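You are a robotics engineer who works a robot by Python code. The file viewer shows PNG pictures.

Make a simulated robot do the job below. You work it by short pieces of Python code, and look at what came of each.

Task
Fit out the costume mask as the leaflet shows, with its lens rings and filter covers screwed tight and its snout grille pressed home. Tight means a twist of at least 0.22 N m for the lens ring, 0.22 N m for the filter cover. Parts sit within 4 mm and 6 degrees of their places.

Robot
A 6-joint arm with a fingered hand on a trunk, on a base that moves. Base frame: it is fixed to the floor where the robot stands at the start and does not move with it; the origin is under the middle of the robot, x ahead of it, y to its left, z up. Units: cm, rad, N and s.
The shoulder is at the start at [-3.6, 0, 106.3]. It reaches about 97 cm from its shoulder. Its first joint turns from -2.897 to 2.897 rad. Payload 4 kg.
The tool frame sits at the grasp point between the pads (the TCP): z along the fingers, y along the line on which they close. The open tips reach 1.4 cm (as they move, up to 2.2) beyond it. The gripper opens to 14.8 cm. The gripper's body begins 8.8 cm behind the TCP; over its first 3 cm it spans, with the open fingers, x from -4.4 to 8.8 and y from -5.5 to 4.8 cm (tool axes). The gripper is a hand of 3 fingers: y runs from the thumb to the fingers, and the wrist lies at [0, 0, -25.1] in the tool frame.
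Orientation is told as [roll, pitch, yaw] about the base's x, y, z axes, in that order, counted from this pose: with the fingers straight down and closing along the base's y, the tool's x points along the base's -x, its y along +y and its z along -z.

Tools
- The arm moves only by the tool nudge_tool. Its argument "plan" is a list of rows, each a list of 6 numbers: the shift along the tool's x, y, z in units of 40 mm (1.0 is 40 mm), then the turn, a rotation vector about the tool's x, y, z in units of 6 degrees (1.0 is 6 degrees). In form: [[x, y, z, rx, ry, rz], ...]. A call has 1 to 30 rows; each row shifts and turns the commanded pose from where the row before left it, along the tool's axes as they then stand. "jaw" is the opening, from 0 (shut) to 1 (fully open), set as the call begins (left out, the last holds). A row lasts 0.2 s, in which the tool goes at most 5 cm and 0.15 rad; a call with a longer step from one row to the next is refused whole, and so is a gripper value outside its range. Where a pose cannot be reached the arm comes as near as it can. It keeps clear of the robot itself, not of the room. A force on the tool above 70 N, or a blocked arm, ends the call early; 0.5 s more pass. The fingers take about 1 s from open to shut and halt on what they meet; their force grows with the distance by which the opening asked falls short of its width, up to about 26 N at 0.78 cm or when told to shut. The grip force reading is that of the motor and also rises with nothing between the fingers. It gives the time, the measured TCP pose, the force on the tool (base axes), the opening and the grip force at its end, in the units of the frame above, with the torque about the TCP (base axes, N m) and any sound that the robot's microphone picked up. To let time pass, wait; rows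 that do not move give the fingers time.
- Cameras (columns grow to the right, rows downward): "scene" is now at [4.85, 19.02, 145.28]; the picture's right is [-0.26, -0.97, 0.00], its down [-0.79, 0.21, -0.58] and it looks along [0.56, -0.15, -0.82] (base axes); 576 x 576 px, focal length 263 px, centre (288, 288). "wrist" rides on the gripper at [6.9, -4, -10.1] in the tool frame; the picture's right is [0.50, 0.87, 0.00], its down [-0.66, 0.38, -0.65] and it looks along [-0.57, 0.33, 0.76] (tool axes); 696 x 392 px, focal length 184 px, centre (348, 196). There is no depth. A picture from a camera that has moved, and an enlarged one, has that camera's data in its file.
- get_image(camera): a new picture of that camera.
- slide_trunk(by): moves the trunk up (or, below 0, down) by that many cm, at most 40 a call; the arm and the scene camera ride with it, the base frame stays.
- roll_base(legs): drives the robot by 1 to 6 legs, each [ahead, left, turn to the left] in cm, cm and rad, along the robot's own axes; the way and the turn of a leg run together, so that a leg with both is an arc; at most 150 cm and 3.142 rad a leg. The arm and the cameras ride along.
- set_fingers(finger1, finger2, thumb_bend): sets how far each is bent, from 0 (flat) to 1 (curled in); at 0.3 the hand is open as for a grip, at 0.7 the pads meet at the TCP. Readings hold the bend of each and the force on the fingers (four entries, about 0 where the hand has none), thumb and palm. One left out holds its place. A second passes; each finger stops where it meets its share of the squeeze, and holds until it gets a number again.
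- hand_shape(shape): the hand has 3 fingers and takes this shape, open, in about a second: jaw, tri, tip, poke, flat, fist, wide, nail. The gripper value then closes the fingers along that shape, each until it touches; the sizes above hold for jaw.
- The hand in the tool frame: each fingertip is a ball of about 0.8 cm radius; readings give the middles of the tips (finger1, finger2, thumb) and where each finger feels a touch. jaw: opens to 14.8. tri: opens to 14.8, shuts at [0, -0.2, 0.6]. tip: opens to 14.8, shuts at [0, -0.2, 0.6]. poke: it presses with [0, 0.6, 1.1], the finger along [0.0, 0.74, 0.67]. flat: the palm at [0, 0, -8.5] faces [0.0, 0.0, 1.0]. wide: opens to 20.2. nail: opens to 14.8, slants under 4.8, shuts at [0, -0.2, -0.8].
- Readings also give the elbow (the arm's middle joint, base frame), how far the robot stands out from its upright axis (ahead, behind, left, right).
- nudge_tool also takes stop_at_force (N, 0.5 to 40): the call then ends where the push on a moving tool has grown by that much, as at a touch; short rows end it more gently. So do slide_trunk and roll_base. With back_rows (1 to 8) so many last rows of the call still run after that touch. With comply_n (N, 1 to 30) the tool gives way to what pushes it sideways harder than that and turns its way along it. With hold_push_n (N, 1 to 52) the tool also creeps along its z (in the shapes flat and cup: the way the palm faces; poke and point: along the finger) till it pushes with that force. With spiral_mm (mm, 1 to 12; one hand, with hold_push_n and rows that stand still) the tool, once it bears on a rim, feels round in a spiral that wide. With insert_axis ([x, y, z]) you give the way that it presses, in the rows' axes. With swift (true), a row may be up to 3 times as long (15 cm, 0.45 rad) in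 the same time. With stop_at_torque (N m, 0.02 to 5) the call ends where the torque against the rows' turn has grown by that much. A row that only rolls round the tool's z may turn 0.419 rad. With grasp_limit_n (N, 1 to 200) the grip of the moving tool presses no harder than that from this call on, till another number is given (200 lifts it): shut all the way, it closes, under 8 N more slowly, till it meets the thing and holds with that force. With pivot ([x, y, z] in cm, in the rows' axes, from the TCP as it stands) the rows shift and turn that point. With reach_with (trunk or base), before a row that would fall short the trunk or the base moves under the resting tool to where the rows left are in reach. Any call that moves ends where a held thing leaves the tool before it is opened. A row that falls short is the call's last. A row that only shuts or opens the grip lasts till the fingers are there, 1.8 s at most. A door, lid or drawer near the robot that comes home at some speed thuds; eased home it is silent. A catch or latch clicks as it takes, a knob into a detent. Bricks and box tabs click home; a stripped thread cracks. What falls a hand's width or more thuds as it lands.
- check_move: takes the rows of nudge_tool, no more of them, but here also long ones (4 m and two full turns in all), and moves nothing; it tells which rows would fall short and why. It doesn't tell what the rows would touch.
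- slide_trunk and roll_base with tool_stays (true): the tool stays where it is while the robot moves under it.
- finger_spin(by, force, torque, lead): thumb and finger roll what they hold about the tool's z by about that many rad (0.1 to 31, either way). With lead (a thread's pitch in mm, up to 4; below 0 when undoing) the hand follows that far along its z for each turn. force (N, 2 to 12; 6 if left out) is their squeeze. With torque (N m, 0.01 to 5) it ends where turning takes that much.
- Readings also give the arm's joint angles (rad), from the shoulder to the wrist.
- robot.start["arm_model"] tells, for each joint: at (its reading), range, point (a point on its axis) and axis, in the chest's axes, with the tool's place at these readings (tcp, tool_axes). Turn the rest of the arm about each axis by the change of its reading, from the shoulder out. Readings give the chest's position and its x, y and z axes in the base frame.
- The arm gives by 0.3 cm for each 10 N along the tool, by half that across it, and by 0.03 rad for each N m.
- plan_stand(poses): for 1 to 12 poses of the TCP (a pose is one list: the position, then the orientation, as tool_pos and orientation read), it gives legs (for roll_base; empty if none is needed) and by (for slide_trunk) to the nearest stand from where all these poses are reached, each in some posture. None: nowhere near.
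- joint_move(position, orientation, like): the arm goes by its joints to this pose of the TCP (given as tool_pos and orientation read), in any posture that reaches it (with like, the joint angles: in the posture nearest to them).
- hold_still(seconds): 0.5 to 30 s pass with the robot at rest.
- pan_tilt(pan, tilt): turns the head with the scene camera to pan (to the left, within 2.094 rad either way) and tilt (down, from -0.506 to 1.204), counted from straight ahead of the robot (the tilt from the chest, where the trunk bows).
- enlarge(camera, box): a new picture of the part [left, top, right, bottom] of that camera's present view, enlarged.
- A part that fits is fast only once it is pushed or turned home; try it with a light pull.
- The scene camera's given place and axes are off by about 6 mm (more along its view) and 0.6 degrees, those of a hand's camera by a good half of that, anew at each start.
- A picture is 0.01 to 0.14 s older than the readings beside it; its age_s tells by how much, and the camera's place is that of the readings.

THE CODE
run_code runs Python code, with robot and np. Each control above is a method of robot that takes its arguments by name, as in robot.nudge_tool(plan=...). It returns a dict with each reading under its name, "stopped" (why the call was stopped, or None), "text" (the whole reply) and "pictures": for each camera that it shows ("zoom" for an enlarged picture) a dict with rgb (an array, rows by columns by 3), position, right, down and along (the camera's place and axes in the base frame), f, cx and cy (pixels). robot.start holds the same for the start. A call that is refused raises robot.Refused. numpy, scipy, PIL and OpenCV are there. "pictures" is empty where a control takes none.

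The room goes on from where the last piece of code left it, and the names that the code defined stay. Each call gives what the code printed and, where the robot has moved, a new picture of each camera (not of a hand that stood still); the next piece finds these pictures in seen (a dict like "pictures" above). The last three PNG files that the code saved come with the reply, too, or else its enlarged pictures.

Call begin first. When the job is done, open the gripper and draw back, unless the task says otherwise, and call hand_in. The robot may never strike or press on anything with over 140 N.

Request:
begin()

```text
The code runs in /workdir/runs/start0.
time_s: 0.0
tool_pos: [34.45, -22.41, 117.04]
orientation: [0.0, -0.001, 0.0]
force: [0.1, -0.2, -0.1]
moment: [0.0, 0.0, 0.0]
width: 14.8
grip_force: 0.0
shape: jaw
bend: [0.3, 0.3, 0.3]
finger forces: [0.1, 0.1, 0.1, 0.0, 0.0, 0.0]
fingertips: [[7.12, 4.08, 0.55], [-6.98, 4.13, 0.6], [-0.06, -8.21, 0.53]]
joint angles: [0.62, 0.005, 0.0, 1.546, 0.101, 1.449, -2.197]
elbow: [6.37, -2.3, 142.53]
trunk travel left (down, up): [-21.5, 10.2]
robot x, y, heading: [0.06, 0.19, -0.003]
stands out: [42.8, 30.5, 35.0, 31.5]
chest position: [-6.69, -0.02, 106.86]
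chest axes: [[0.9849, 0.0, -0.1729], [0.0, 1.0, 0.0], [0.1729, 0.0, 0.9849]]
head pan, tilt: [-0.264, 0.955]
at 0 s; pictures: scene, wrist
```

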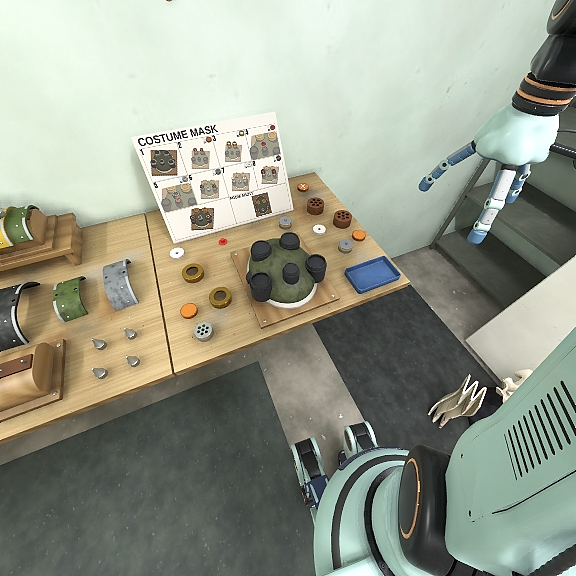

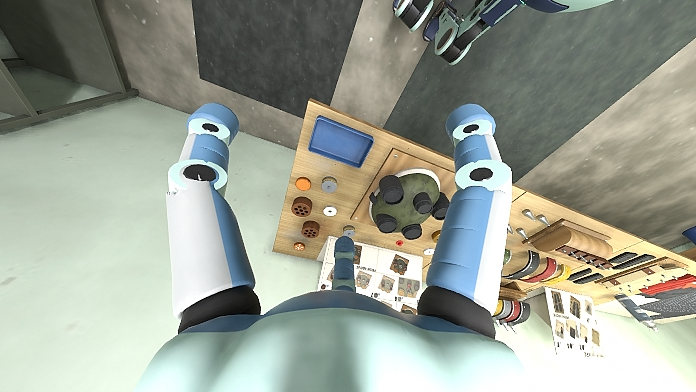

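```python
from PIL import Image
import json
def zoom(cam, box, name):
    r = robot.enlarge(camera=cam, box=box)
    p = r['pictures']['zoom']
    Image.fromarray(p['rgb']).save(name)
    return p
z1=zoom('scene',[125,100,305,250],'z1.png')
z2=zoom('scene',[160,215,290,345],'z2.png')
z3=zoom('scene',[270,170,410,310],'z3.png')
print(z1['rgb'].shape, {k:v for k,v in z1.items() if k!='rgb'})
print({k:v for k,v in robot.start.items() if k!='pictures'})
```

```text
(576, 576, 3) {'position': array([  4.85,  19.02, 145.28]), 'right': array([-0.2607, -0.9654,  0.    ]), 'down': array([-0.7879,  0.2128, -0.5778]), 'along': array([ 0.5578, -0.1507, -0.8162]), 'f': 842.4, 'cx': 521.6, 'cy': 649.6, 'age_s': 0.134}
{'stopped': None, 'text': 'time_s: 0.0\ntool_pos: [34.45, -22.41, 117.04]\norientation: [0.0, -0.001, 0.0]\nforce: [0.1, -0.2, -0.1]\nmoment: [0.0, 0.0, 0.0]\nwidth: 14.8\ngrip_force: 0.0\nshape: jaw\nbend: [0.3, 0.3, 0.3]\nfinger forces: [0.1, 0.1, 0.1, 0.0, 0.0, 0.0]\nfingertips: [[7.12, 4.08, 0.55], [-6.98, 4.13, 0.6], [-0.06, -8.21, 0.53]]\njoint angles: [0.62, 0.005, 0.0, 1.546, 0.101, 1.449, -2.197]\nelbow: [6.37, -2.3, 142.53]\ntrunk travel left (down, up): [-21.5, 10.2]\nrobot x, y, heading: [0.06, 0.19, -0.003]\nstands out: [42.8, 30.5, 35.0, 31.5]\nchest position: [-6.69, -0.02, 106.86]\nchest axes: [[0.9849, 0.0, -0.1729], [0.0, 1.0, 0.0], [0.1729, 0.0, 0.9849]]\nhead pan, tilt: [-0.264, 0.955]', 'time_s': 0.0, 'tool_pos': [34.45, -22.41, 117.04], 'orientation': [0.0, -0.001, 0.0], 'force': [0.1, -0.2, -0.1], 'moment': [0.0, 0.0, 0.0], 'width': 14.8, 'grip_force': 0.0, 'shape': 'jaw', 'bend': [0.3, 0.3, 0.3], 'finger forces': [0.1, 0.1, 0.1, 0.0, 0.0, 0.0], 'fingertips': [[7.12, 4.08, 0.55], [-6.98, 4.13, 0.6], [-0.06, -8.21, 0.53]], 'joint angles': [0.62, 0.005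, 0.0, 1.546, 0.101, 1.449, -2.197], 'elbow': [6.37, -2.3, 142.53], 'trunk travel left (down, up)': [-21.5, 10.2], 'robot x, y, heading': [0.06, 0.19, -0.003], 'stands out': [42.8, 30.5, 35.0, 31.5], 'chest position': [-6.69, -0.02, 106.86], 'chest axes': [[0.9849, 0.0, -0.1729], [0.0, 1.0, 0.0], [0.1729, 0.0, 0.9849]], 'head pan, tilt': [-0.264, 0.955], 'arm_model': {'at': [0.62046, 0.00541, 0.0, 1.54584, 0.10158, 1.4488, -2.1965], 'range': [[-2.86234, 2.86234], [-1.46608, 2.05949], [0.0, 0.0], [0.03491, 2.56563], [-2.86234, 2.86234], [-2.00713, 2.00713], [-3.00197, 3.00197]], 'point': [[3.0, 0.0, -16.75], [3.0, 0.0, 0.0], [3.05, -0.04, 11.23], [6.26, -2.33, 37.42], [15.19, -8.71, 41.44], [34.31, -22.37, 41.9], [35.52, -22.37, 35.0]], 'axis': [[0.0, 0.0, -1.0], [0.5814, 0.8136, 0.0], [0.0, 0.0, 0.0], [0.5814, 0.8136, 0.0], [0.8135, -0.5812, 0.0196], [0.5768, 0.8106, 0.1013], [0.1732, -0.0002, -0.9849]], 'slides': [False, False, False, False, False, False, False], 'tcp': [38.65, -22.38, 17.21], 'tool_axes': [[-0.9849, -0.0002, -0.1732], [-0.0001, 1.0, -0.0002], [0.1732, -0.0002, -0.9849]]}}
at 0 s; pictures: z1.png, z2.png, z3.png
```

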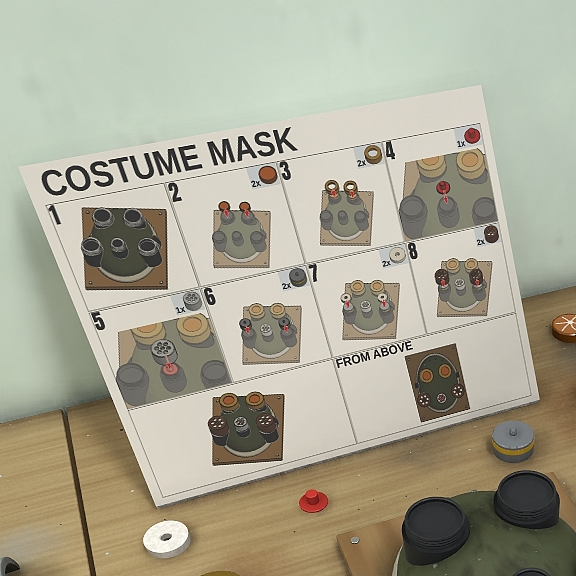

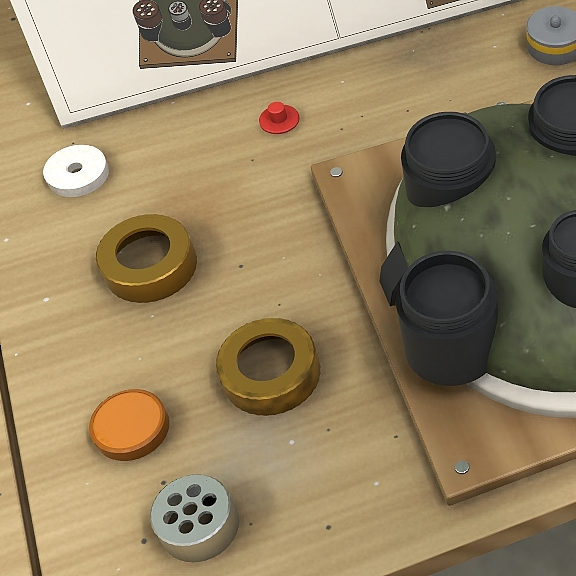

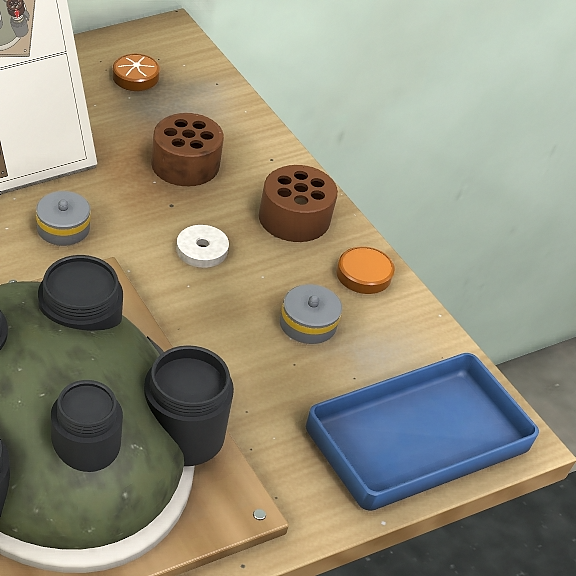

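```python
z1=zoom('scene',[135,130,220,215],'z1.png')
z2=zoom('scene',[205,120,290,205],'z2.png')
z3=zoom('scene',[180,165,290,245],'z3.png')
```

```text
at 0 s; pictures: z1.png, z2.png, z3.png
```

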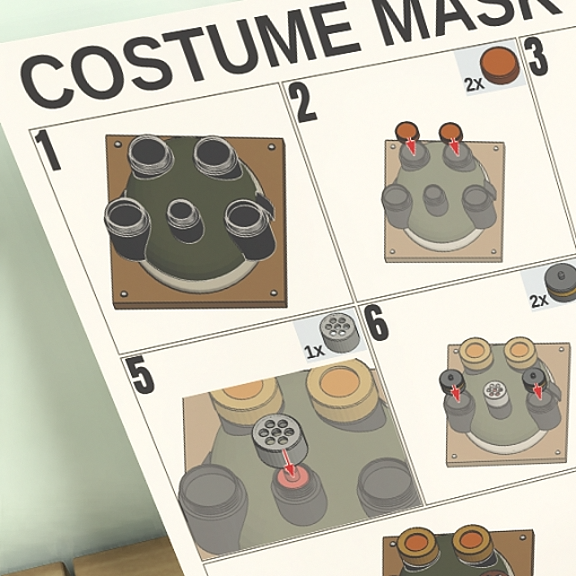

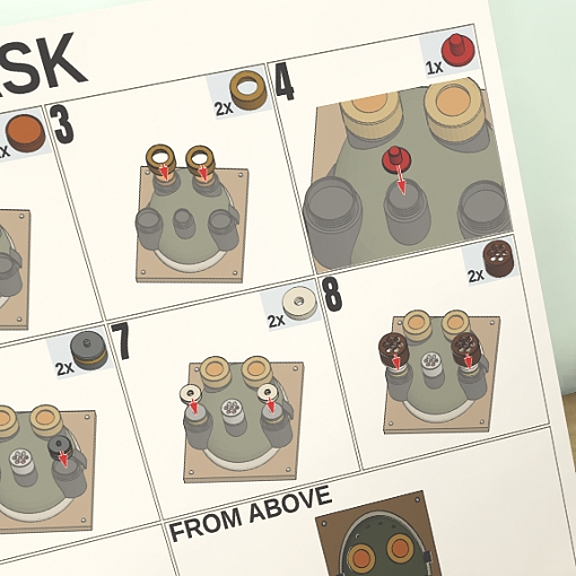

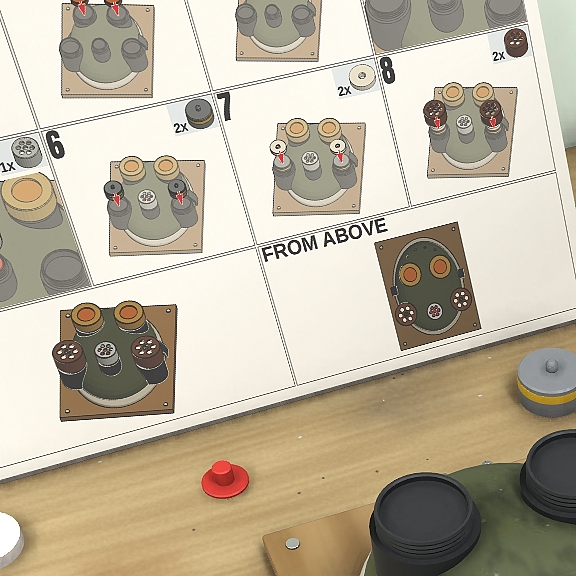

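```python
import cv2
from scipy.spatial.transform import Rotation as Rot
np.set_printoptions(precision=3, suppress=True, linewidth=160)
def ray(p,u,v):
    d = np.array(p['along'])+ (u-p['cx'])/p['f']*np.array(p['right'])+(v-p['cy'])/p['f']*np.array(p['down'])
    return np.array(p['position'],float), d/np.linalg.norm(d)
def onz(p,u,v,z):
    o,d=ray(p,u,v); return o+d*(z-o[2])/d[2]
def proj(p,X):
    X=np.array(X,float)-np.array(p['position'])
    w=X@np.array(p['along'])
    return np.stack([p['cx']+p['f']*(X@np.array(p['right']))/w, p['cy']+p['f']*(X@np.array(p['down']))/w],-1)
def tri(rays):
    A=np.zeros((3,3));b=np.zeros(3)
    for o,d in rays:
        M=np.eye(3)-np.outer(d,d);A+=M;b+=M@o
    X=np.linalg.solve(A,b)
    return X,[float(np.linalg.norm((np.eye(3)-np.outer(d,d))@(X-o))) for o,d in rays]
S0=robot.start['pictures']['scene'];W0=robot.start['pictures']['wrist']
print({k:v for k,v in W0.items() if k!='rgb'})
for n,a,b in [('lensR',(359,234.5),(303,184)),('padR',(319.5,229),(330,211)),('valve',(222.5,241.5),(400,243)),('crack',(303,187),(299,246)),('corner',(410,280),(308,99))]:
    print(n,tri([ray(S0,*a),ray(W0,*b)]))
zw=zoom('wrist',[260,90,480,310],'z1.png')
```

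```text
{'position': array([ 27.58, -26.29, 127.1 ]), 'right': array([-0.5  ,  0.866, -0.001]), 'down': array([0.655, 0.379, 0.653]), 'along': array([ 0.566,  0.326, -0.757]), 'f': 183.6, 'cx': 348.0, 'cy': 196.0, 'age_s': 0.12}
lensR (array([ 62.771, -21.452,  83.154]), [0.2517532073365094, 0.25175320733654016])
padR (array([68.856, -9.434, 83.224]), [0.3186872773784661, 0.3186872773784788])
valve (array([71.665, 23.575, 82.919]), [0.19420907836512546, 0.19420907836512255])
crack (array([ 94.006, -11.252,  82.955]), [0.30891941377194304, 0.3089194137719512])
corner (array([ 41.146, -28.814,  82.132]), [0.14200889308696418, 0.14200889308694456])
at 0 s; pictures: z1.png
```

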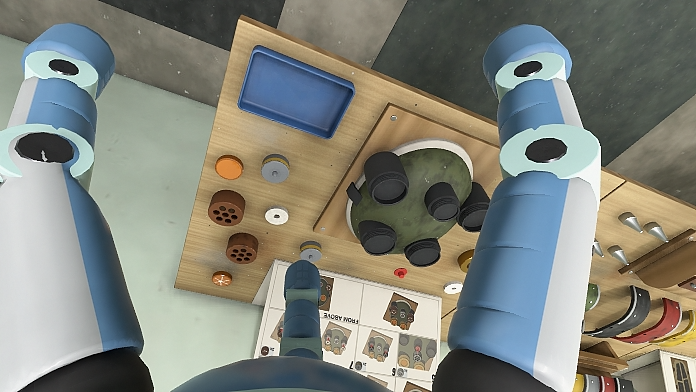

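```python
P={'padL':(177,253,83),'ring1':(192.8,271,84),'ring2':(220.5,295.5,84),'lensL':(189,310,83),'grille':(203.3,329,84.5),'valve':(222.5,241.5,83),
'cart1':(285.3,220.5,84),'cart2':(345.5,243.5,84),'padR':(319.5,229,83),'lensR':(359,234.5,83),'cov1':(315.5,202,85),'cov2':(343,215,85),'crack':(303,187,83),
'bd_fl':(261,327,83),'bd_fr':(339.5,297,83),'bd_bl':(230.5,252,83),'tblFL':(173,373,82),'tblFR':(410,280,82),'leafL':(174,243,82),'leafR':(293.5,210,82)}
for k,(u,v,z) in P.items(): print(k,onz(S0,u,v,z))
Wz=zw
for n,a,b in [('eyeL',(261.3,247.8),(426,253)),('eyeR',(289.5,238.8),(379,241)),('filR',(316.3,261),(390,189)),('snout',(291,268.5),(443,208)),('filL',(261,279.3),(476,217))]:
    print(n,tri([ray(S0,*a),ray(Wz,*b)]))
```

```text
padL [69.923 38.237 83.   ]
ring1 [60.159 33.555 84.   ]
ring2 [49.169 26.597 84.   ]
lensL [47.355 35.605 83.   ]
grille [39.657 31.973 84.5  ]
valve [71.295 23.551 83.   ]
cart1 [74.801  1.098 84.   ]
cart2 [ 58.927 -14.889  84.   ]
padR [68.63  -9.454 83.   ]
lensR [ 62.573 -21.479  83.   ]
cov1 [ 80.56  -11.831  85.   ]
cov2 [ 71.187 -18.792  85.   ]
crack [ 93.406 -11.087  83.   ]
bd_fl [37.156 17.63  83.   ]
bd_fr [40.599 -5.738 83.   ]
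bd_bl [65.892 21.647 83.   ]
tblFL [31.18  40.465 82.   ]
tblFR [ 41.37 -28.89  82.  ]
leafL [75.893 39.401 82.   ]
leafR [81.952 -3.932 82.   ]
eyeL (array([55.975, 12.832, 92.45 ]), [0.0071059369714840045, 0.007105936971477738])
eyeR (array([57.691,  4.311, 92.14 ]), [0.03259677455197871, 0.032596774551971665])
filR (array([48.477, -0.703, 91.26 ]), [0.04002818081217785, 0.04002818081217951])
snout (array([46.436,  7.018, 92.969]), [0.08727209098020546, 0.08727209098021844])
filL (array([46.5  , 15.018, 90.923]), [0.009519222416381638, 0.009519222416390518])
at 0 s; pictures: none, as the robot has not moved
```

```python
pts=[[69.9,38.2,83],[60.2,33.6,83],[47.4,35.6,83],[39.7,32,83],[71.3,23.6,83],[74.8,1.1,83],[62.6,-21.5,83],[80.6,-11.8,84],[71.2,-18.8,84],[46.4,7,100],[80.6,-11.8,95],[69.9,38.2,95]]
r=robot.plan_stand(poses=[p+[0,0,0] for p in pts]); print(r['text'])
for n,(u,v,z) in {'wheelL':(305,440,8),'wheelR':(360,423,8),'body':(375,450,30)}.items(): print(n,onz(S0,u,v,z))
z1=zoom('scene',[250,330,500,576],'z1.png')
```

```text
legs: [[30.0, 0.0, 0.0]]
by: 0.0
wheelL [15.11   8.256  8.   ]
wheelR [ 15.012 -18.693   8.   ]
body [  3.539 -14.313  30.   ]
at 0 s; pictures: scene, wrist, z1.png
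```

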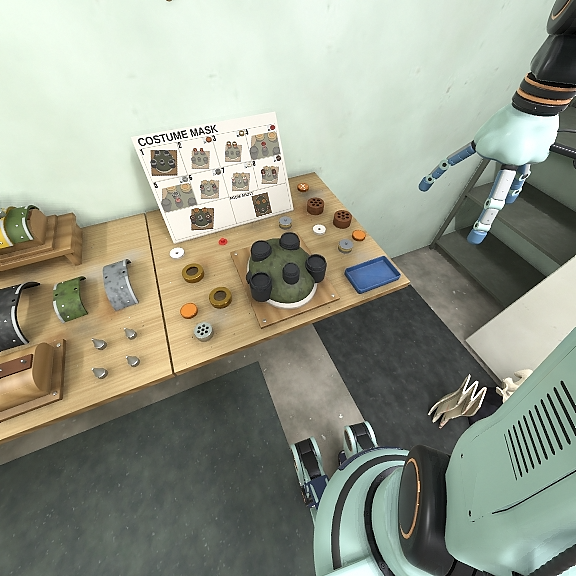

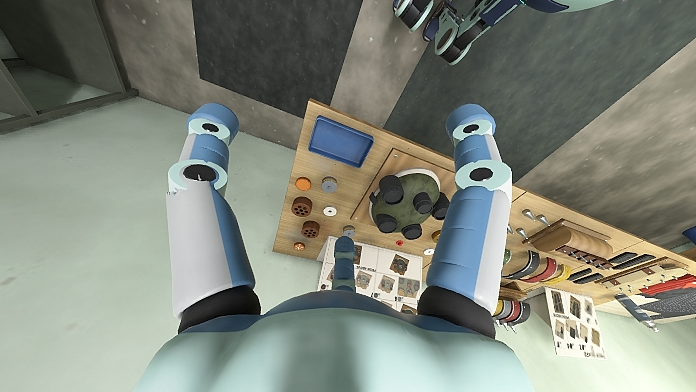

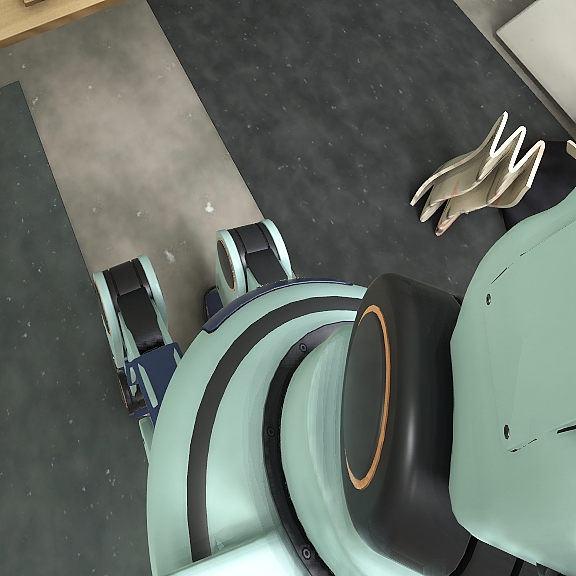

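```python
zw=zoom('wrist',[370,0,630,146],'z2.png')
print(tri([ray(S0,305,445),ray(W0,452,50)]),tri([ray(S0,360,428),ray(W0,410,18)]))
for z in (70,80,85,90): print(z,[onz(S0,u,v,z) for u,v in [(400,450),(375,450),(345,465),(325,490),(314,530)]])
for ps in ([[80.6,-11.8,84]],[[69.9,38.2,83]],[[71.2,-18.8,84]],[[74.8,1.1,83]],[[80.6,-11.8,100]]):
    print(ps,robot.plan_stand(poses=[p+[0,0,0] for p in ps])['text'])
```

```text
(array([11.072, 10.677, 36.008]), [0.5164019465203478, 0.5164019465203501]) (array([ 11.718, -10.073,  36.244]), [0.3716216266744165, 0.37162162667441595])
70 [array([ 2.403, -8.638, 70.   ]), array([ 3.994, -2.747, 70.   ]), array([ 3.068,  5.482, 70.   ]), array([-0.143, 11.664, 70.   ]), array([-5.898, 16.204, 70.   ])]
80 [array([ 2.728, -4.964, 80.   ]), array([ 4.108,  0.145, 80.   ]), array([ 3.305,  7.28 , 80.   ]), array([ 0.52 , 12.641, 80.   ]), array([-4.471, 16.578, 80.   ])]
85 [array([ 2.891, -3.127, 85.   ]), array([ 4.164,  1.59 , 85.   ]), array([ 3.423,  8.179, 85.   ]), array([ 0.852, 13.129, 85.   ]), array([-3.757, 16.765, 85.   ])]
90 [array([ 3.053, -1.29 , 90.   ]), array([ 4.221,  3.036, 90.   ]), array([ 3.542,  9.078, 90.   ]), array([ 1.184, 13.618, 90.   ]), array([-3.043, 16.952, 90.   ])]
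[[80.6, -11.8, 84]] legs: [[30.0, 0.0, 0.0]]
by: 0.0
[[69.9, 38.2, 83]] legs: [[30.0, 0.0, 0.0]]
by: 0.0
[[71.2, -18.8, 84]] legs: [[22.5, 0.0, 0.0]]
by: 0.0
[[74.8, 1.1, 83]] legs: [[22.5, 0.0, 0.0]]
by: 0.0
[[80.6, -11.8, 100]] legs: [[30.0, -7.5, 0.0]]
by: 0.0
at 0 s; pictures: scene, wrist, z2.png
```

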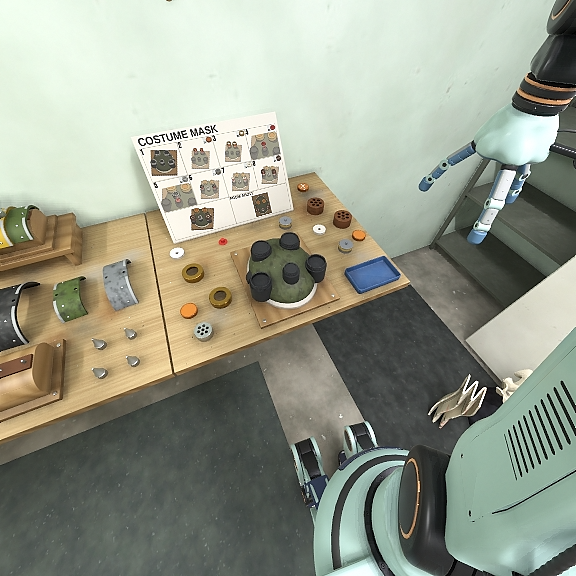

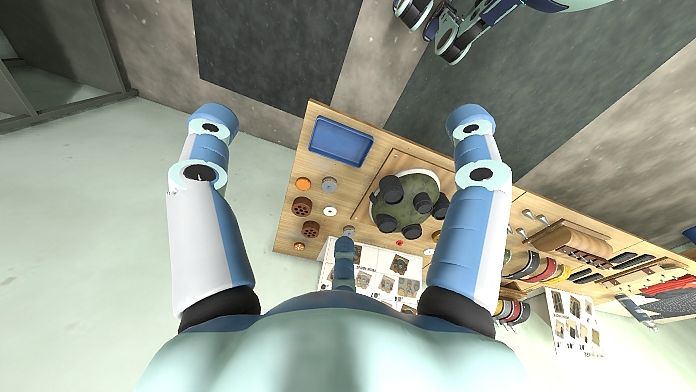

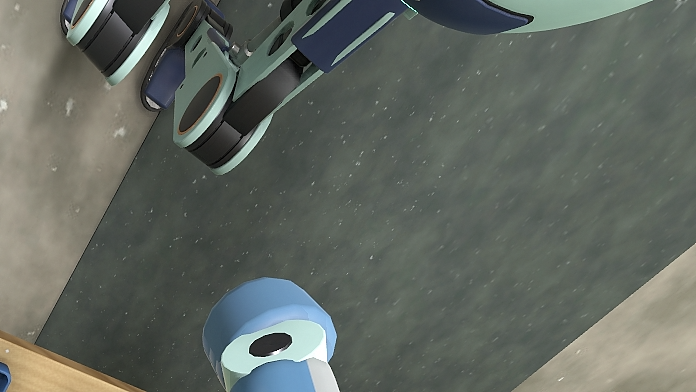

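```python
R0=np.diag([-1.,1,-1])
def RofO(o): return Rot.from_euler('xyz',o).as_matrix()@R0
def OofR(R): return Rot.from_matrix(R@R0.T).as_euler('xyz')
def Rdown(yaw): return RofO([0,0,yaw])
last=dict(robot.start)
def upd(r):
    global last
    if 'tool_pos' in r: last=r
    return r
def pose(r=None):
    r=r or last
    return np.array(r['tool_pos'],float),RofO(r['orientation'])
U=np.radians(6)
def rows_to(p0,Ra,p1,Rb,step=4.0,astep=0.13,n=None):
    rv=Rot.from_matrix(Ra.T@Rb).as_rotvec()
    d=np.array(p1,float)-p0
    if n is None: n=int(max(1,np.ceil(np.linalg.norm(d)/step),np.ceil(np.linalg.norm(rv)/astep)))
    rows=[];R=Ra.copy()
    for i in range(n):
        rows.append(list(map(float,np.r_[R.T@(d/n)/4.0,rv/n/U])))
        R=R@Rot.from_rotvec(rv/n).as_matrix()
    return rows
def brief(r):
    print('t',r['time_s'],'pos',r['tool_pos'],'ori',r['orientation'],'F',r['force'],'M',r['moment'],'w',r['width'],'gf',r['grip_force'],'ff',r['finger forces'][:2],r['finger forces'][4],'stop:',r['stopped'], ('SOUND '+str(r['sound'])) if 'sound' in r else '')
p,R=pose()
for x in (58,62,65,68,70):
    r=robot.check_move(plan=rows_to(p,R,[x,0,84],Rdown(0),n=6)); print(x,r['text'])
```

```text
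58 every row is in reach
fingertips at the last pose, as now bent (base frame): [[50.9, 4.2, 83.4], [65.1, 4.2, 83.4], [58.0, -8.1, 83.4]]
62 every row is in reach
fingertips at the last pose, as now bent (base frame): [[54.9, 4.2, 83.4], [69.1, 4.2, 83.4], [62.0, -8.1, 83.4]]
65 every row is in reach
fingertips at the last pose, as now bent (base frame): [[57.9, 4.2, 83.4], [72.1, 4.2, 83.4], [65.0, -8.1, 83.4]]
68 every row is in reach
fingertips at the last pose, as now bent (base frame): [[60.9, 4.2, 83.4], [75.1, 4.2, 83.4], [68.0, -8.1, 83.4]]
70 would fall short: row 6 (row 6: the arm is stretched; short by 2.0 cm and 0.0 rad; the last pose is in reach with the trunk moved by 10.0 cm; with reach_with the robot looks for a place from which the rows are in reach)
fingertips at the last pose, as now bent (base frame): [[62.9, 4.2, 83.4], [77.1, 4.2, 83.4], [70.0, -8.1, 83.4]]
at 0 s; pictures: scene, wrist
```

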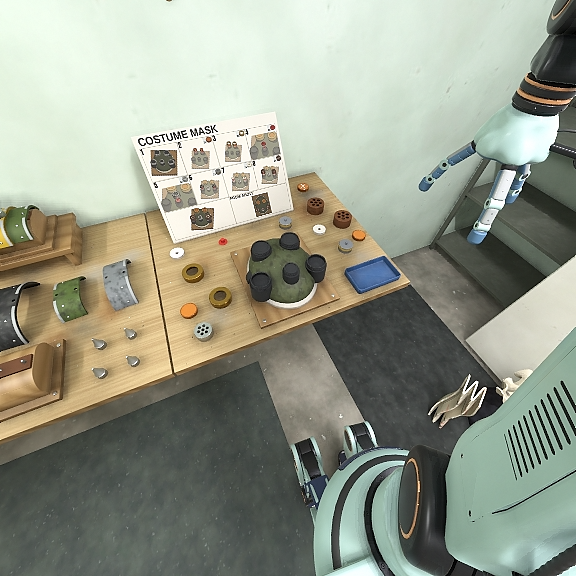

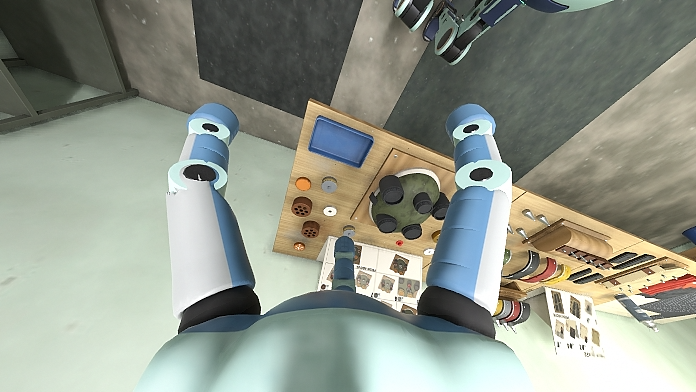

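```python
r=upd(robot.roll_base(legs=[[20,4,0]])); print(r['text'])
r=upd(robot.pan_tilt(pan=-0.35,tilt=1.05)); print(r['text'])
```

```text
time_s: 2.0
tool_pos: [54.6, -18.48, 117.13]
orientation: [0.0, -0.001, -0.001]
force: [0.9, -0.8, 0.0]
moment: [0.04, 0.01, 0.02]
width: 14.8
grip_force: 0.0
shape: jaw
bend: [0.3, 0.3, 0.3]
finger forces: [0.0, 0.0, 0.0, 0.0, 0.0, 0.0]
fingertips: [[7.12, 4.08, 0.55], [-6.98, 4.13, 0.6], [-0.06, -8.21, 0.53]]
joint angles: [0.62, 0.005, 0.0, 1.546, 0.101, 1.449, -2.197]
elbow: [26.12, 1.63, 142.58]
trunk travel left (down, up): [-21.5, 10.2]
robot x, y, heading: [20.12, 4.0, -0.002]
stands out: [42.8, 30.5, 35.0, 31.5]
chest position: [13.55, 4.03, 106.78]
chest axes: [[0.9849, -0.0025, -0.1732], [0.0025, 1.0, 0.0], [0.1732, -0.0004, 0.9849]]
head pan, tilt: [-0.264, 0.955]
time_s: 3.0
tool_pos: [54.6, -18.47, 117.14]
orientation: [0.0, -0.001, -0.001]
force: [-0.2, 0.3, 0.4]
moment: [0.03, -0.01, -0.02]
width: 14.8
grip_force: 0.0
shape: jaw
bend: [0.3, 0.3, 0.3]
finger forces: [0.0, 0.1, 0.0, 0.0, 0.1, 0.1]
fingertips: [[7.12, 4.08, 0.55], [-6.98, 4.13, 0.6], [-0.06, -8.21, 0.53]]
joint angles: [0.62, 0.005, 0.0, 1.546, 0.101, 1.449, -2.197]
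elbow: [26.38, 1.59, 142.42]
trunk travel left (down, up): [-21.5, 10.2]
robot x, y, heading: [20.16, 4.01, -0.002]
stands out: [42.8, 30.5, 35.0, 31.5]
chest position: [13.56, 4.04, 106.78]
chest axes: [[0.9849, -0.0025, -0.1729], [0.0025, 1.0, 0.0], [0.1729, -0.0004, 0.9849]]
head pan, tilt: [-0.349, 1.051]
at 3 s; pictures: scene, wrist
```

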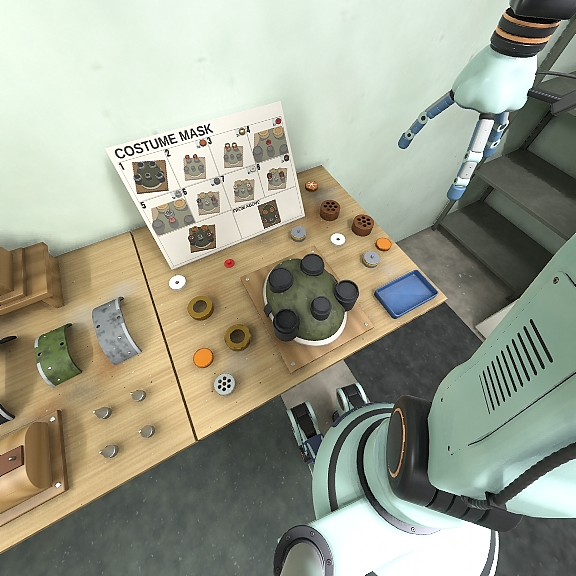

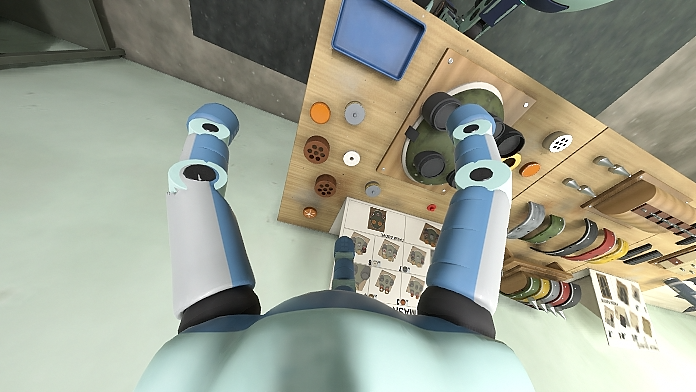

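```python
import time, pickle
def nudge(plan,**kw):
    return upd(robot.nudge_tool(plan=plan,**kw))
def yaw_now():
    return last['orientation'][2]
def yaw_cont():
    # continuous yaw from joints: yaw ~ -1.577 - q7 - q1
    q=last['joint angles']; est=-1.577-q[6]-q[0]
    y=yaw_now(); return y+2*np.pi*np.round((est-y)/(2*np.pi))
def goto(p1,yaw=None,step=4.0,astep=0.14,tilt=(0,0),settle=1,**kw):
    p0,Ra=pose(); y0=yaw_cont()
    if yaw is None: yaw=y0
    p1=np.array(p1,float)
    o0=np.array(last['orientation'][:2])
    n=int(max(1,np.ceil(np.linalg.norm(p1-p0)/step),np.ceil(np.linalg.norm([yaw-y0,tilt[0]-o0[0],tilt[1]-o0[1]])/astep)))
    rows=[];pa=p0
    for i in range(1,n+1):
        s=i/n
        pb=p0+(p1-p0)*s; Rb=RofO([o0[0]+(tilt[0]-o0[0])*s,o0[1]+(tilt[1]-o0[1])*s,y0+(yaw-y0)*s])
        rows+=rows_to(pa,Ra,pb,Rb,n=1); pa,Ra=pb,Rb
    rows+=[[0]*6]*settle
    for i in range(0,len(rows),30):
        r=nudge(rows[i:i+30],**kw)
        if r['stopped']: print('STOPPED',r['stopped']);break
    return r
def cam(p): return {k:(np.array(v) if k in('position','right','down','along') else v) for k,v in p.items()}
def shot(box=None,camera='wrist'):
    if box is None: r=robot.get_image(camera=camera); p=r['pictures'][camera]
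    else: r=robot.enlarge(camera=camera,box=[float(b) for b in box]); p=r['pictures']['zoom']
    p=dict(p); p['tp'],p['tR']=pose(); p['cam']=camera
    return p
def save(p,name): Image.fromarray(p['rgb'] if isinstance(p,dict) else p).save(name)
print(yaw_cont())
r=goto([52,6,106],0.0); brief(r); print(r['joint angles'],yaw_cont())
r2=robot.get_image(camera='wrist'); print(r2['text']); print(r2.keys())
```

```text
-0.001
t 5.0 pos [52.03, 5.76, 105.91] ori [-0.002, -0.001, -0.004] F [-0.1, -0.4, -0.3] M [-0.02, 0.04, 0.01] w 14.8 gf 0.1 ff [0.0, 0.0] 0.1 stop: None 
[-0.065, -0.188, 0.0, 2.075, -0.014, 1.082, -1.499] -0.004
taken
dict_keys(['stopped', 'text', 'taken', 'pictures'])
at 5 s; pictures: scene, wrist
```

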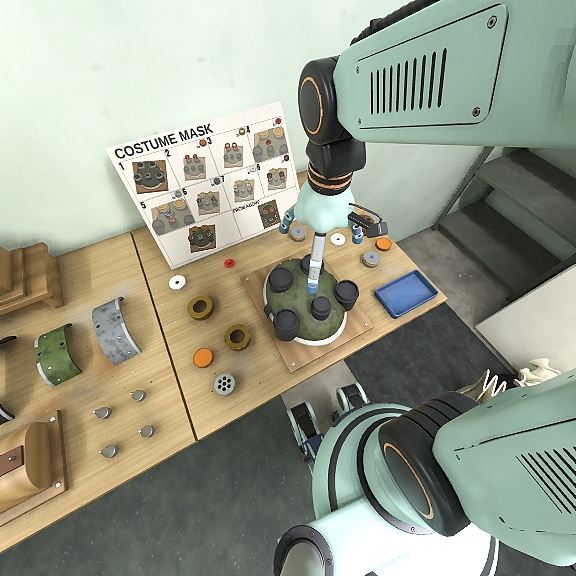

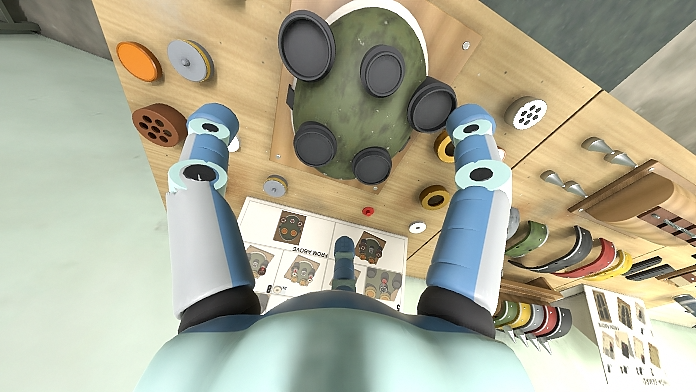

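```python
def still(s=0.5): return upd(robot.hold_still(seconds=s))
r=still(); brief(r)
def mosaic(box,k=3,camera='wrist'):
    W,H=(696,392) if camera=='wrist' else (576,576)
    tw,th=W/k,H/k
    nx=int(np.ceil((box[2]-box[0])/tw-1e-6));ny=int(np.ceil((box[3]-box[1])/th-1e-6))
    tiles=[]
    for j in range(ny):
        for i in range(nx):
            l=min(box[0]+i*tw,W-tw);t=min(box[1]+j*th,H-th)
            tiles.append(shot([l,t,l+tw,t+th],camera))
    return tiles
t=time.time()
T=mosaic([232,0,464,196],k=4)
print(time.time()-t)
for p in T: print({k:v for k,v in p.items() if k not in('rgb','tR')},p['rgb'].shape)
save(T[0],'z1.png');save(T[2],'z2.png')
```

```text
t 5.5 pos [52.04, 5.75, 105.92] ori [-0.001, -0.001, -0.004] F [-0.9, -0.1, 0.3] M [0.01, 0.0, 0.01] w 14.8 gf 0.0 ff [0.1, 0.0] 0.0 stop: None 
2.465928077697754
{'position': array([ 45.06,   1.93, 115.85]), 'right': array([-0.497,  0.868, -0.   ]), 'down': array([0.657, 0.377, 0.653]), 'along': array([ 0.567,  0.325, -0.757]), 'f': 734.2, 'cx': 464.0, 'cy': 784.0, 'age_s': 0.13, 'tp': array([ 52.04,   5.75, 105.92]), 'cam': 'wrist'} (392, 696, 3)
{'position': array([ 45.06,   1.93, 115.85]), 'right': array([-0.497,  0.868, -0.   ]), 'down': array([0.657, 0.377, 0.653]), 'along': array([ 0.567,  0.325, -0.757]), 'f': 734.2, 'cx': -232.0, 'cy': 784.0, 'age_s': 0.13, 'tp': array([ 52.04,   5.75, 105.92]), 'cam': 'wrist'} (392, 696, 3)
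{'position': array([ 45.06,   1.93, 115.85]), 'right': array([-0.497,  0.868, -0.   ]), 'down': array([0.657, 0.377, 0.653]), 'along': array([ 0.567,  0.325, -0.757]), 'f': 734.2, 'cx': 464.0, 'cy': 392.0, 'age_s': 0.13, 'tp': array([ 52.04,   5.75, 105.92]), 'cam': 'wrist'} (392, 696, 3)
{'position': array([ 45.06,   1.93, 115.85]), 'right': array([-0.497,  0.868, -0.   ]), 'down': array([0.657, 0.377, 0.653]), 'along': array([ 0.567,  0.325, -0.757]), 'f': 734.2, 'cx': -232.0, 'cy': 392.0, 'age_s': 0.13, 'tp': array([ 52.04,   5.75, 105.92]), 'cam': 'wrist'} (392, 696, 3)
at 6 s; pictures: scene, wrist, z1.png, z2.png
```

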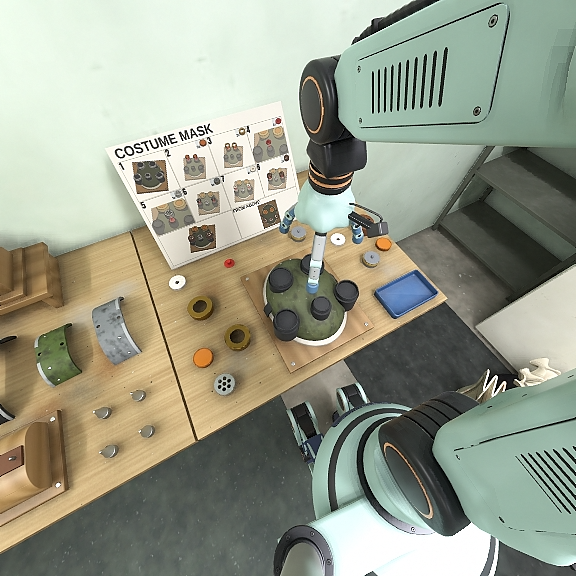

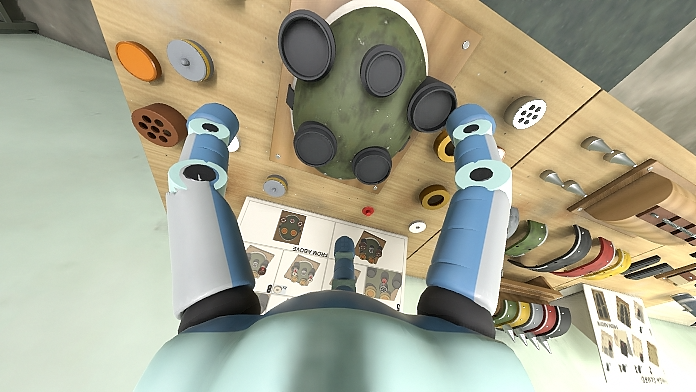

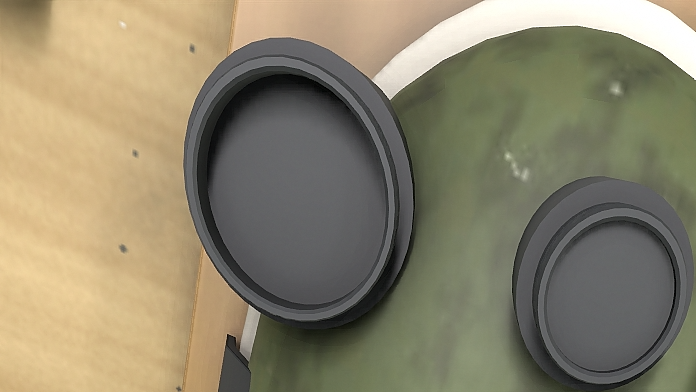

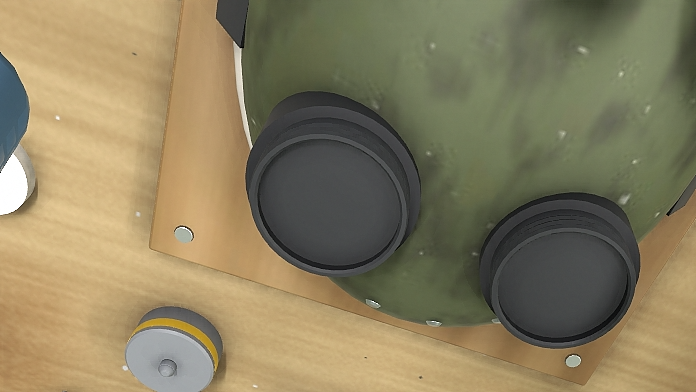

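```python
def big(l=116,t=0,nx=2,ny=2,k=3,camera='wrist'):
    W,H=(696,392) if camera=='wrist' else (576,576)
    tw,th=W/k,H/k
    rowsI=[];first=None
    for j in range(ny):
        row=[]
        for i in range(nx):
            p=shot([l+i*tw,t+j*th,l+(i+1)*tw,t+(j+1)*th],camera)
            if first is None: first=p
            else:
                if abs(p['cx']-(first['cx']-i*W))>0.3 or abs(p['cy']-(first['cy']-j*H))>0.3: print('tile mismatch',i,j,p['cx']-(first['cx']-i*W),p['cy']-(first['cy']-j*H),p['f'],first['f'])
            row.append(p['rgb'])
        rowsI.append(np.hstack(row))
    q=dict(first); q['rgb']=np.vstack(rowsI); q['q']=last['joint angles']
    return q
V=[]
poses=[([52,6,106],0.0),([55,0,104],0.7),([56,10,104],-0.7),([52,6,106],-1.57),([50,0,103],-2.3),([50,8,104],-3.14),([52,14,104],-3.9),([48,6,102],-2.7),([56,18,103],-1.9),([58,-4,103],-1.2)]
for pp,yw in poses:
    r=goto(pp,yw); r=still(); v=big(); V.append(v)
    print(pp,yw,r['tool_pos'],r['orientation'],v['tR'].T@(v['position']-v['tp']), v['tR'].T@v['along'], v['tR'].T@v['right'])
save(V[3],'z1.png');save(V[5],'z2.png');save(V[8],'z3.png')
```

```text
[52, 6, 106] 0.0 [52.03, 6.19, 105.95] [-0.001, -0.001, -0.002] [  6.872  -4.024 -10.083] [-0.567  0.326  0.757] [ 0.498  0.867 -0.001]
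[55, 0, 104] 0.7 [54.96, 0.08, 104.01] [0.001, 0.0, 0.705] [ 6.891 -4.    -9.874] [-0.562  0.328  0.759] [ 0.5    0.866 -0.004]
[56, 10, 104] -0.7 [55.91, 10.08, 103.87] [-0.004, 0.003, -0.701] [  6.796  -3.932 -10.124] [-0.566  0.328  0.756] [ 0.501  0.866 -0.001]
[52, 6, 106] -1.57 [52.09, 5.94, 106.06] [0.003, 0.001, -1.572] [ 6.965 -3.839 -9.905] [-0.565  0.327  0.758] [ 0.5    0.866 -0.   ]
[50, 0, 103] -2.3 [49.93, -0.01, 103.01] [0.0, 0.003, -2.292] [ 6.829 -3.807 -9.94 ] [-0.565  0.327  0.758] [ 0.5    0.866 -0.001]
[50, 8, 104] -3.14 [50.1, 8.08, 104.0] [0.003, -0.004, 3.137] [ 6.903 -3.812 -9.979] [-0.566  0.328  0.756] [ 0.5    0.866 -0.001]
[52, 14, 104] -3.9 [52.11, 14.03, 104.06] [-0.004, -0.001, 2.38] [ 6.943 -3.892 -9.981] [-0.567  0.326  0.756] [0.5   0.866 0.001]
[48, 6, 102] -2.7 [48.07, 5.88, 102.0] [0.0, 0.004, -2.7] [  6.985  -3.951 -10.052] [-0.568  0.326  0.756] [0.499 0.866 0.002]
[56, 18, 103] -1.9 [56.06, 18.05, 102.86] [-0.004, -0.008, -1.896] [ 6.886 -4.014 -9.989] [-0.565  0.329  0.756] [ 0.502  0.865 -0.001]
[58, -4, 103] -1.2 [57.6, -3.9, 103.19] [0.002, 0.003, -1.199] [ 6.859 -3.951 -9.927] [-0.568  0.327  0.755] [0.5   0.866 0.002]
at 28 s; pictures: scene, wrist, z1.png, z2.png, z3.png
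```

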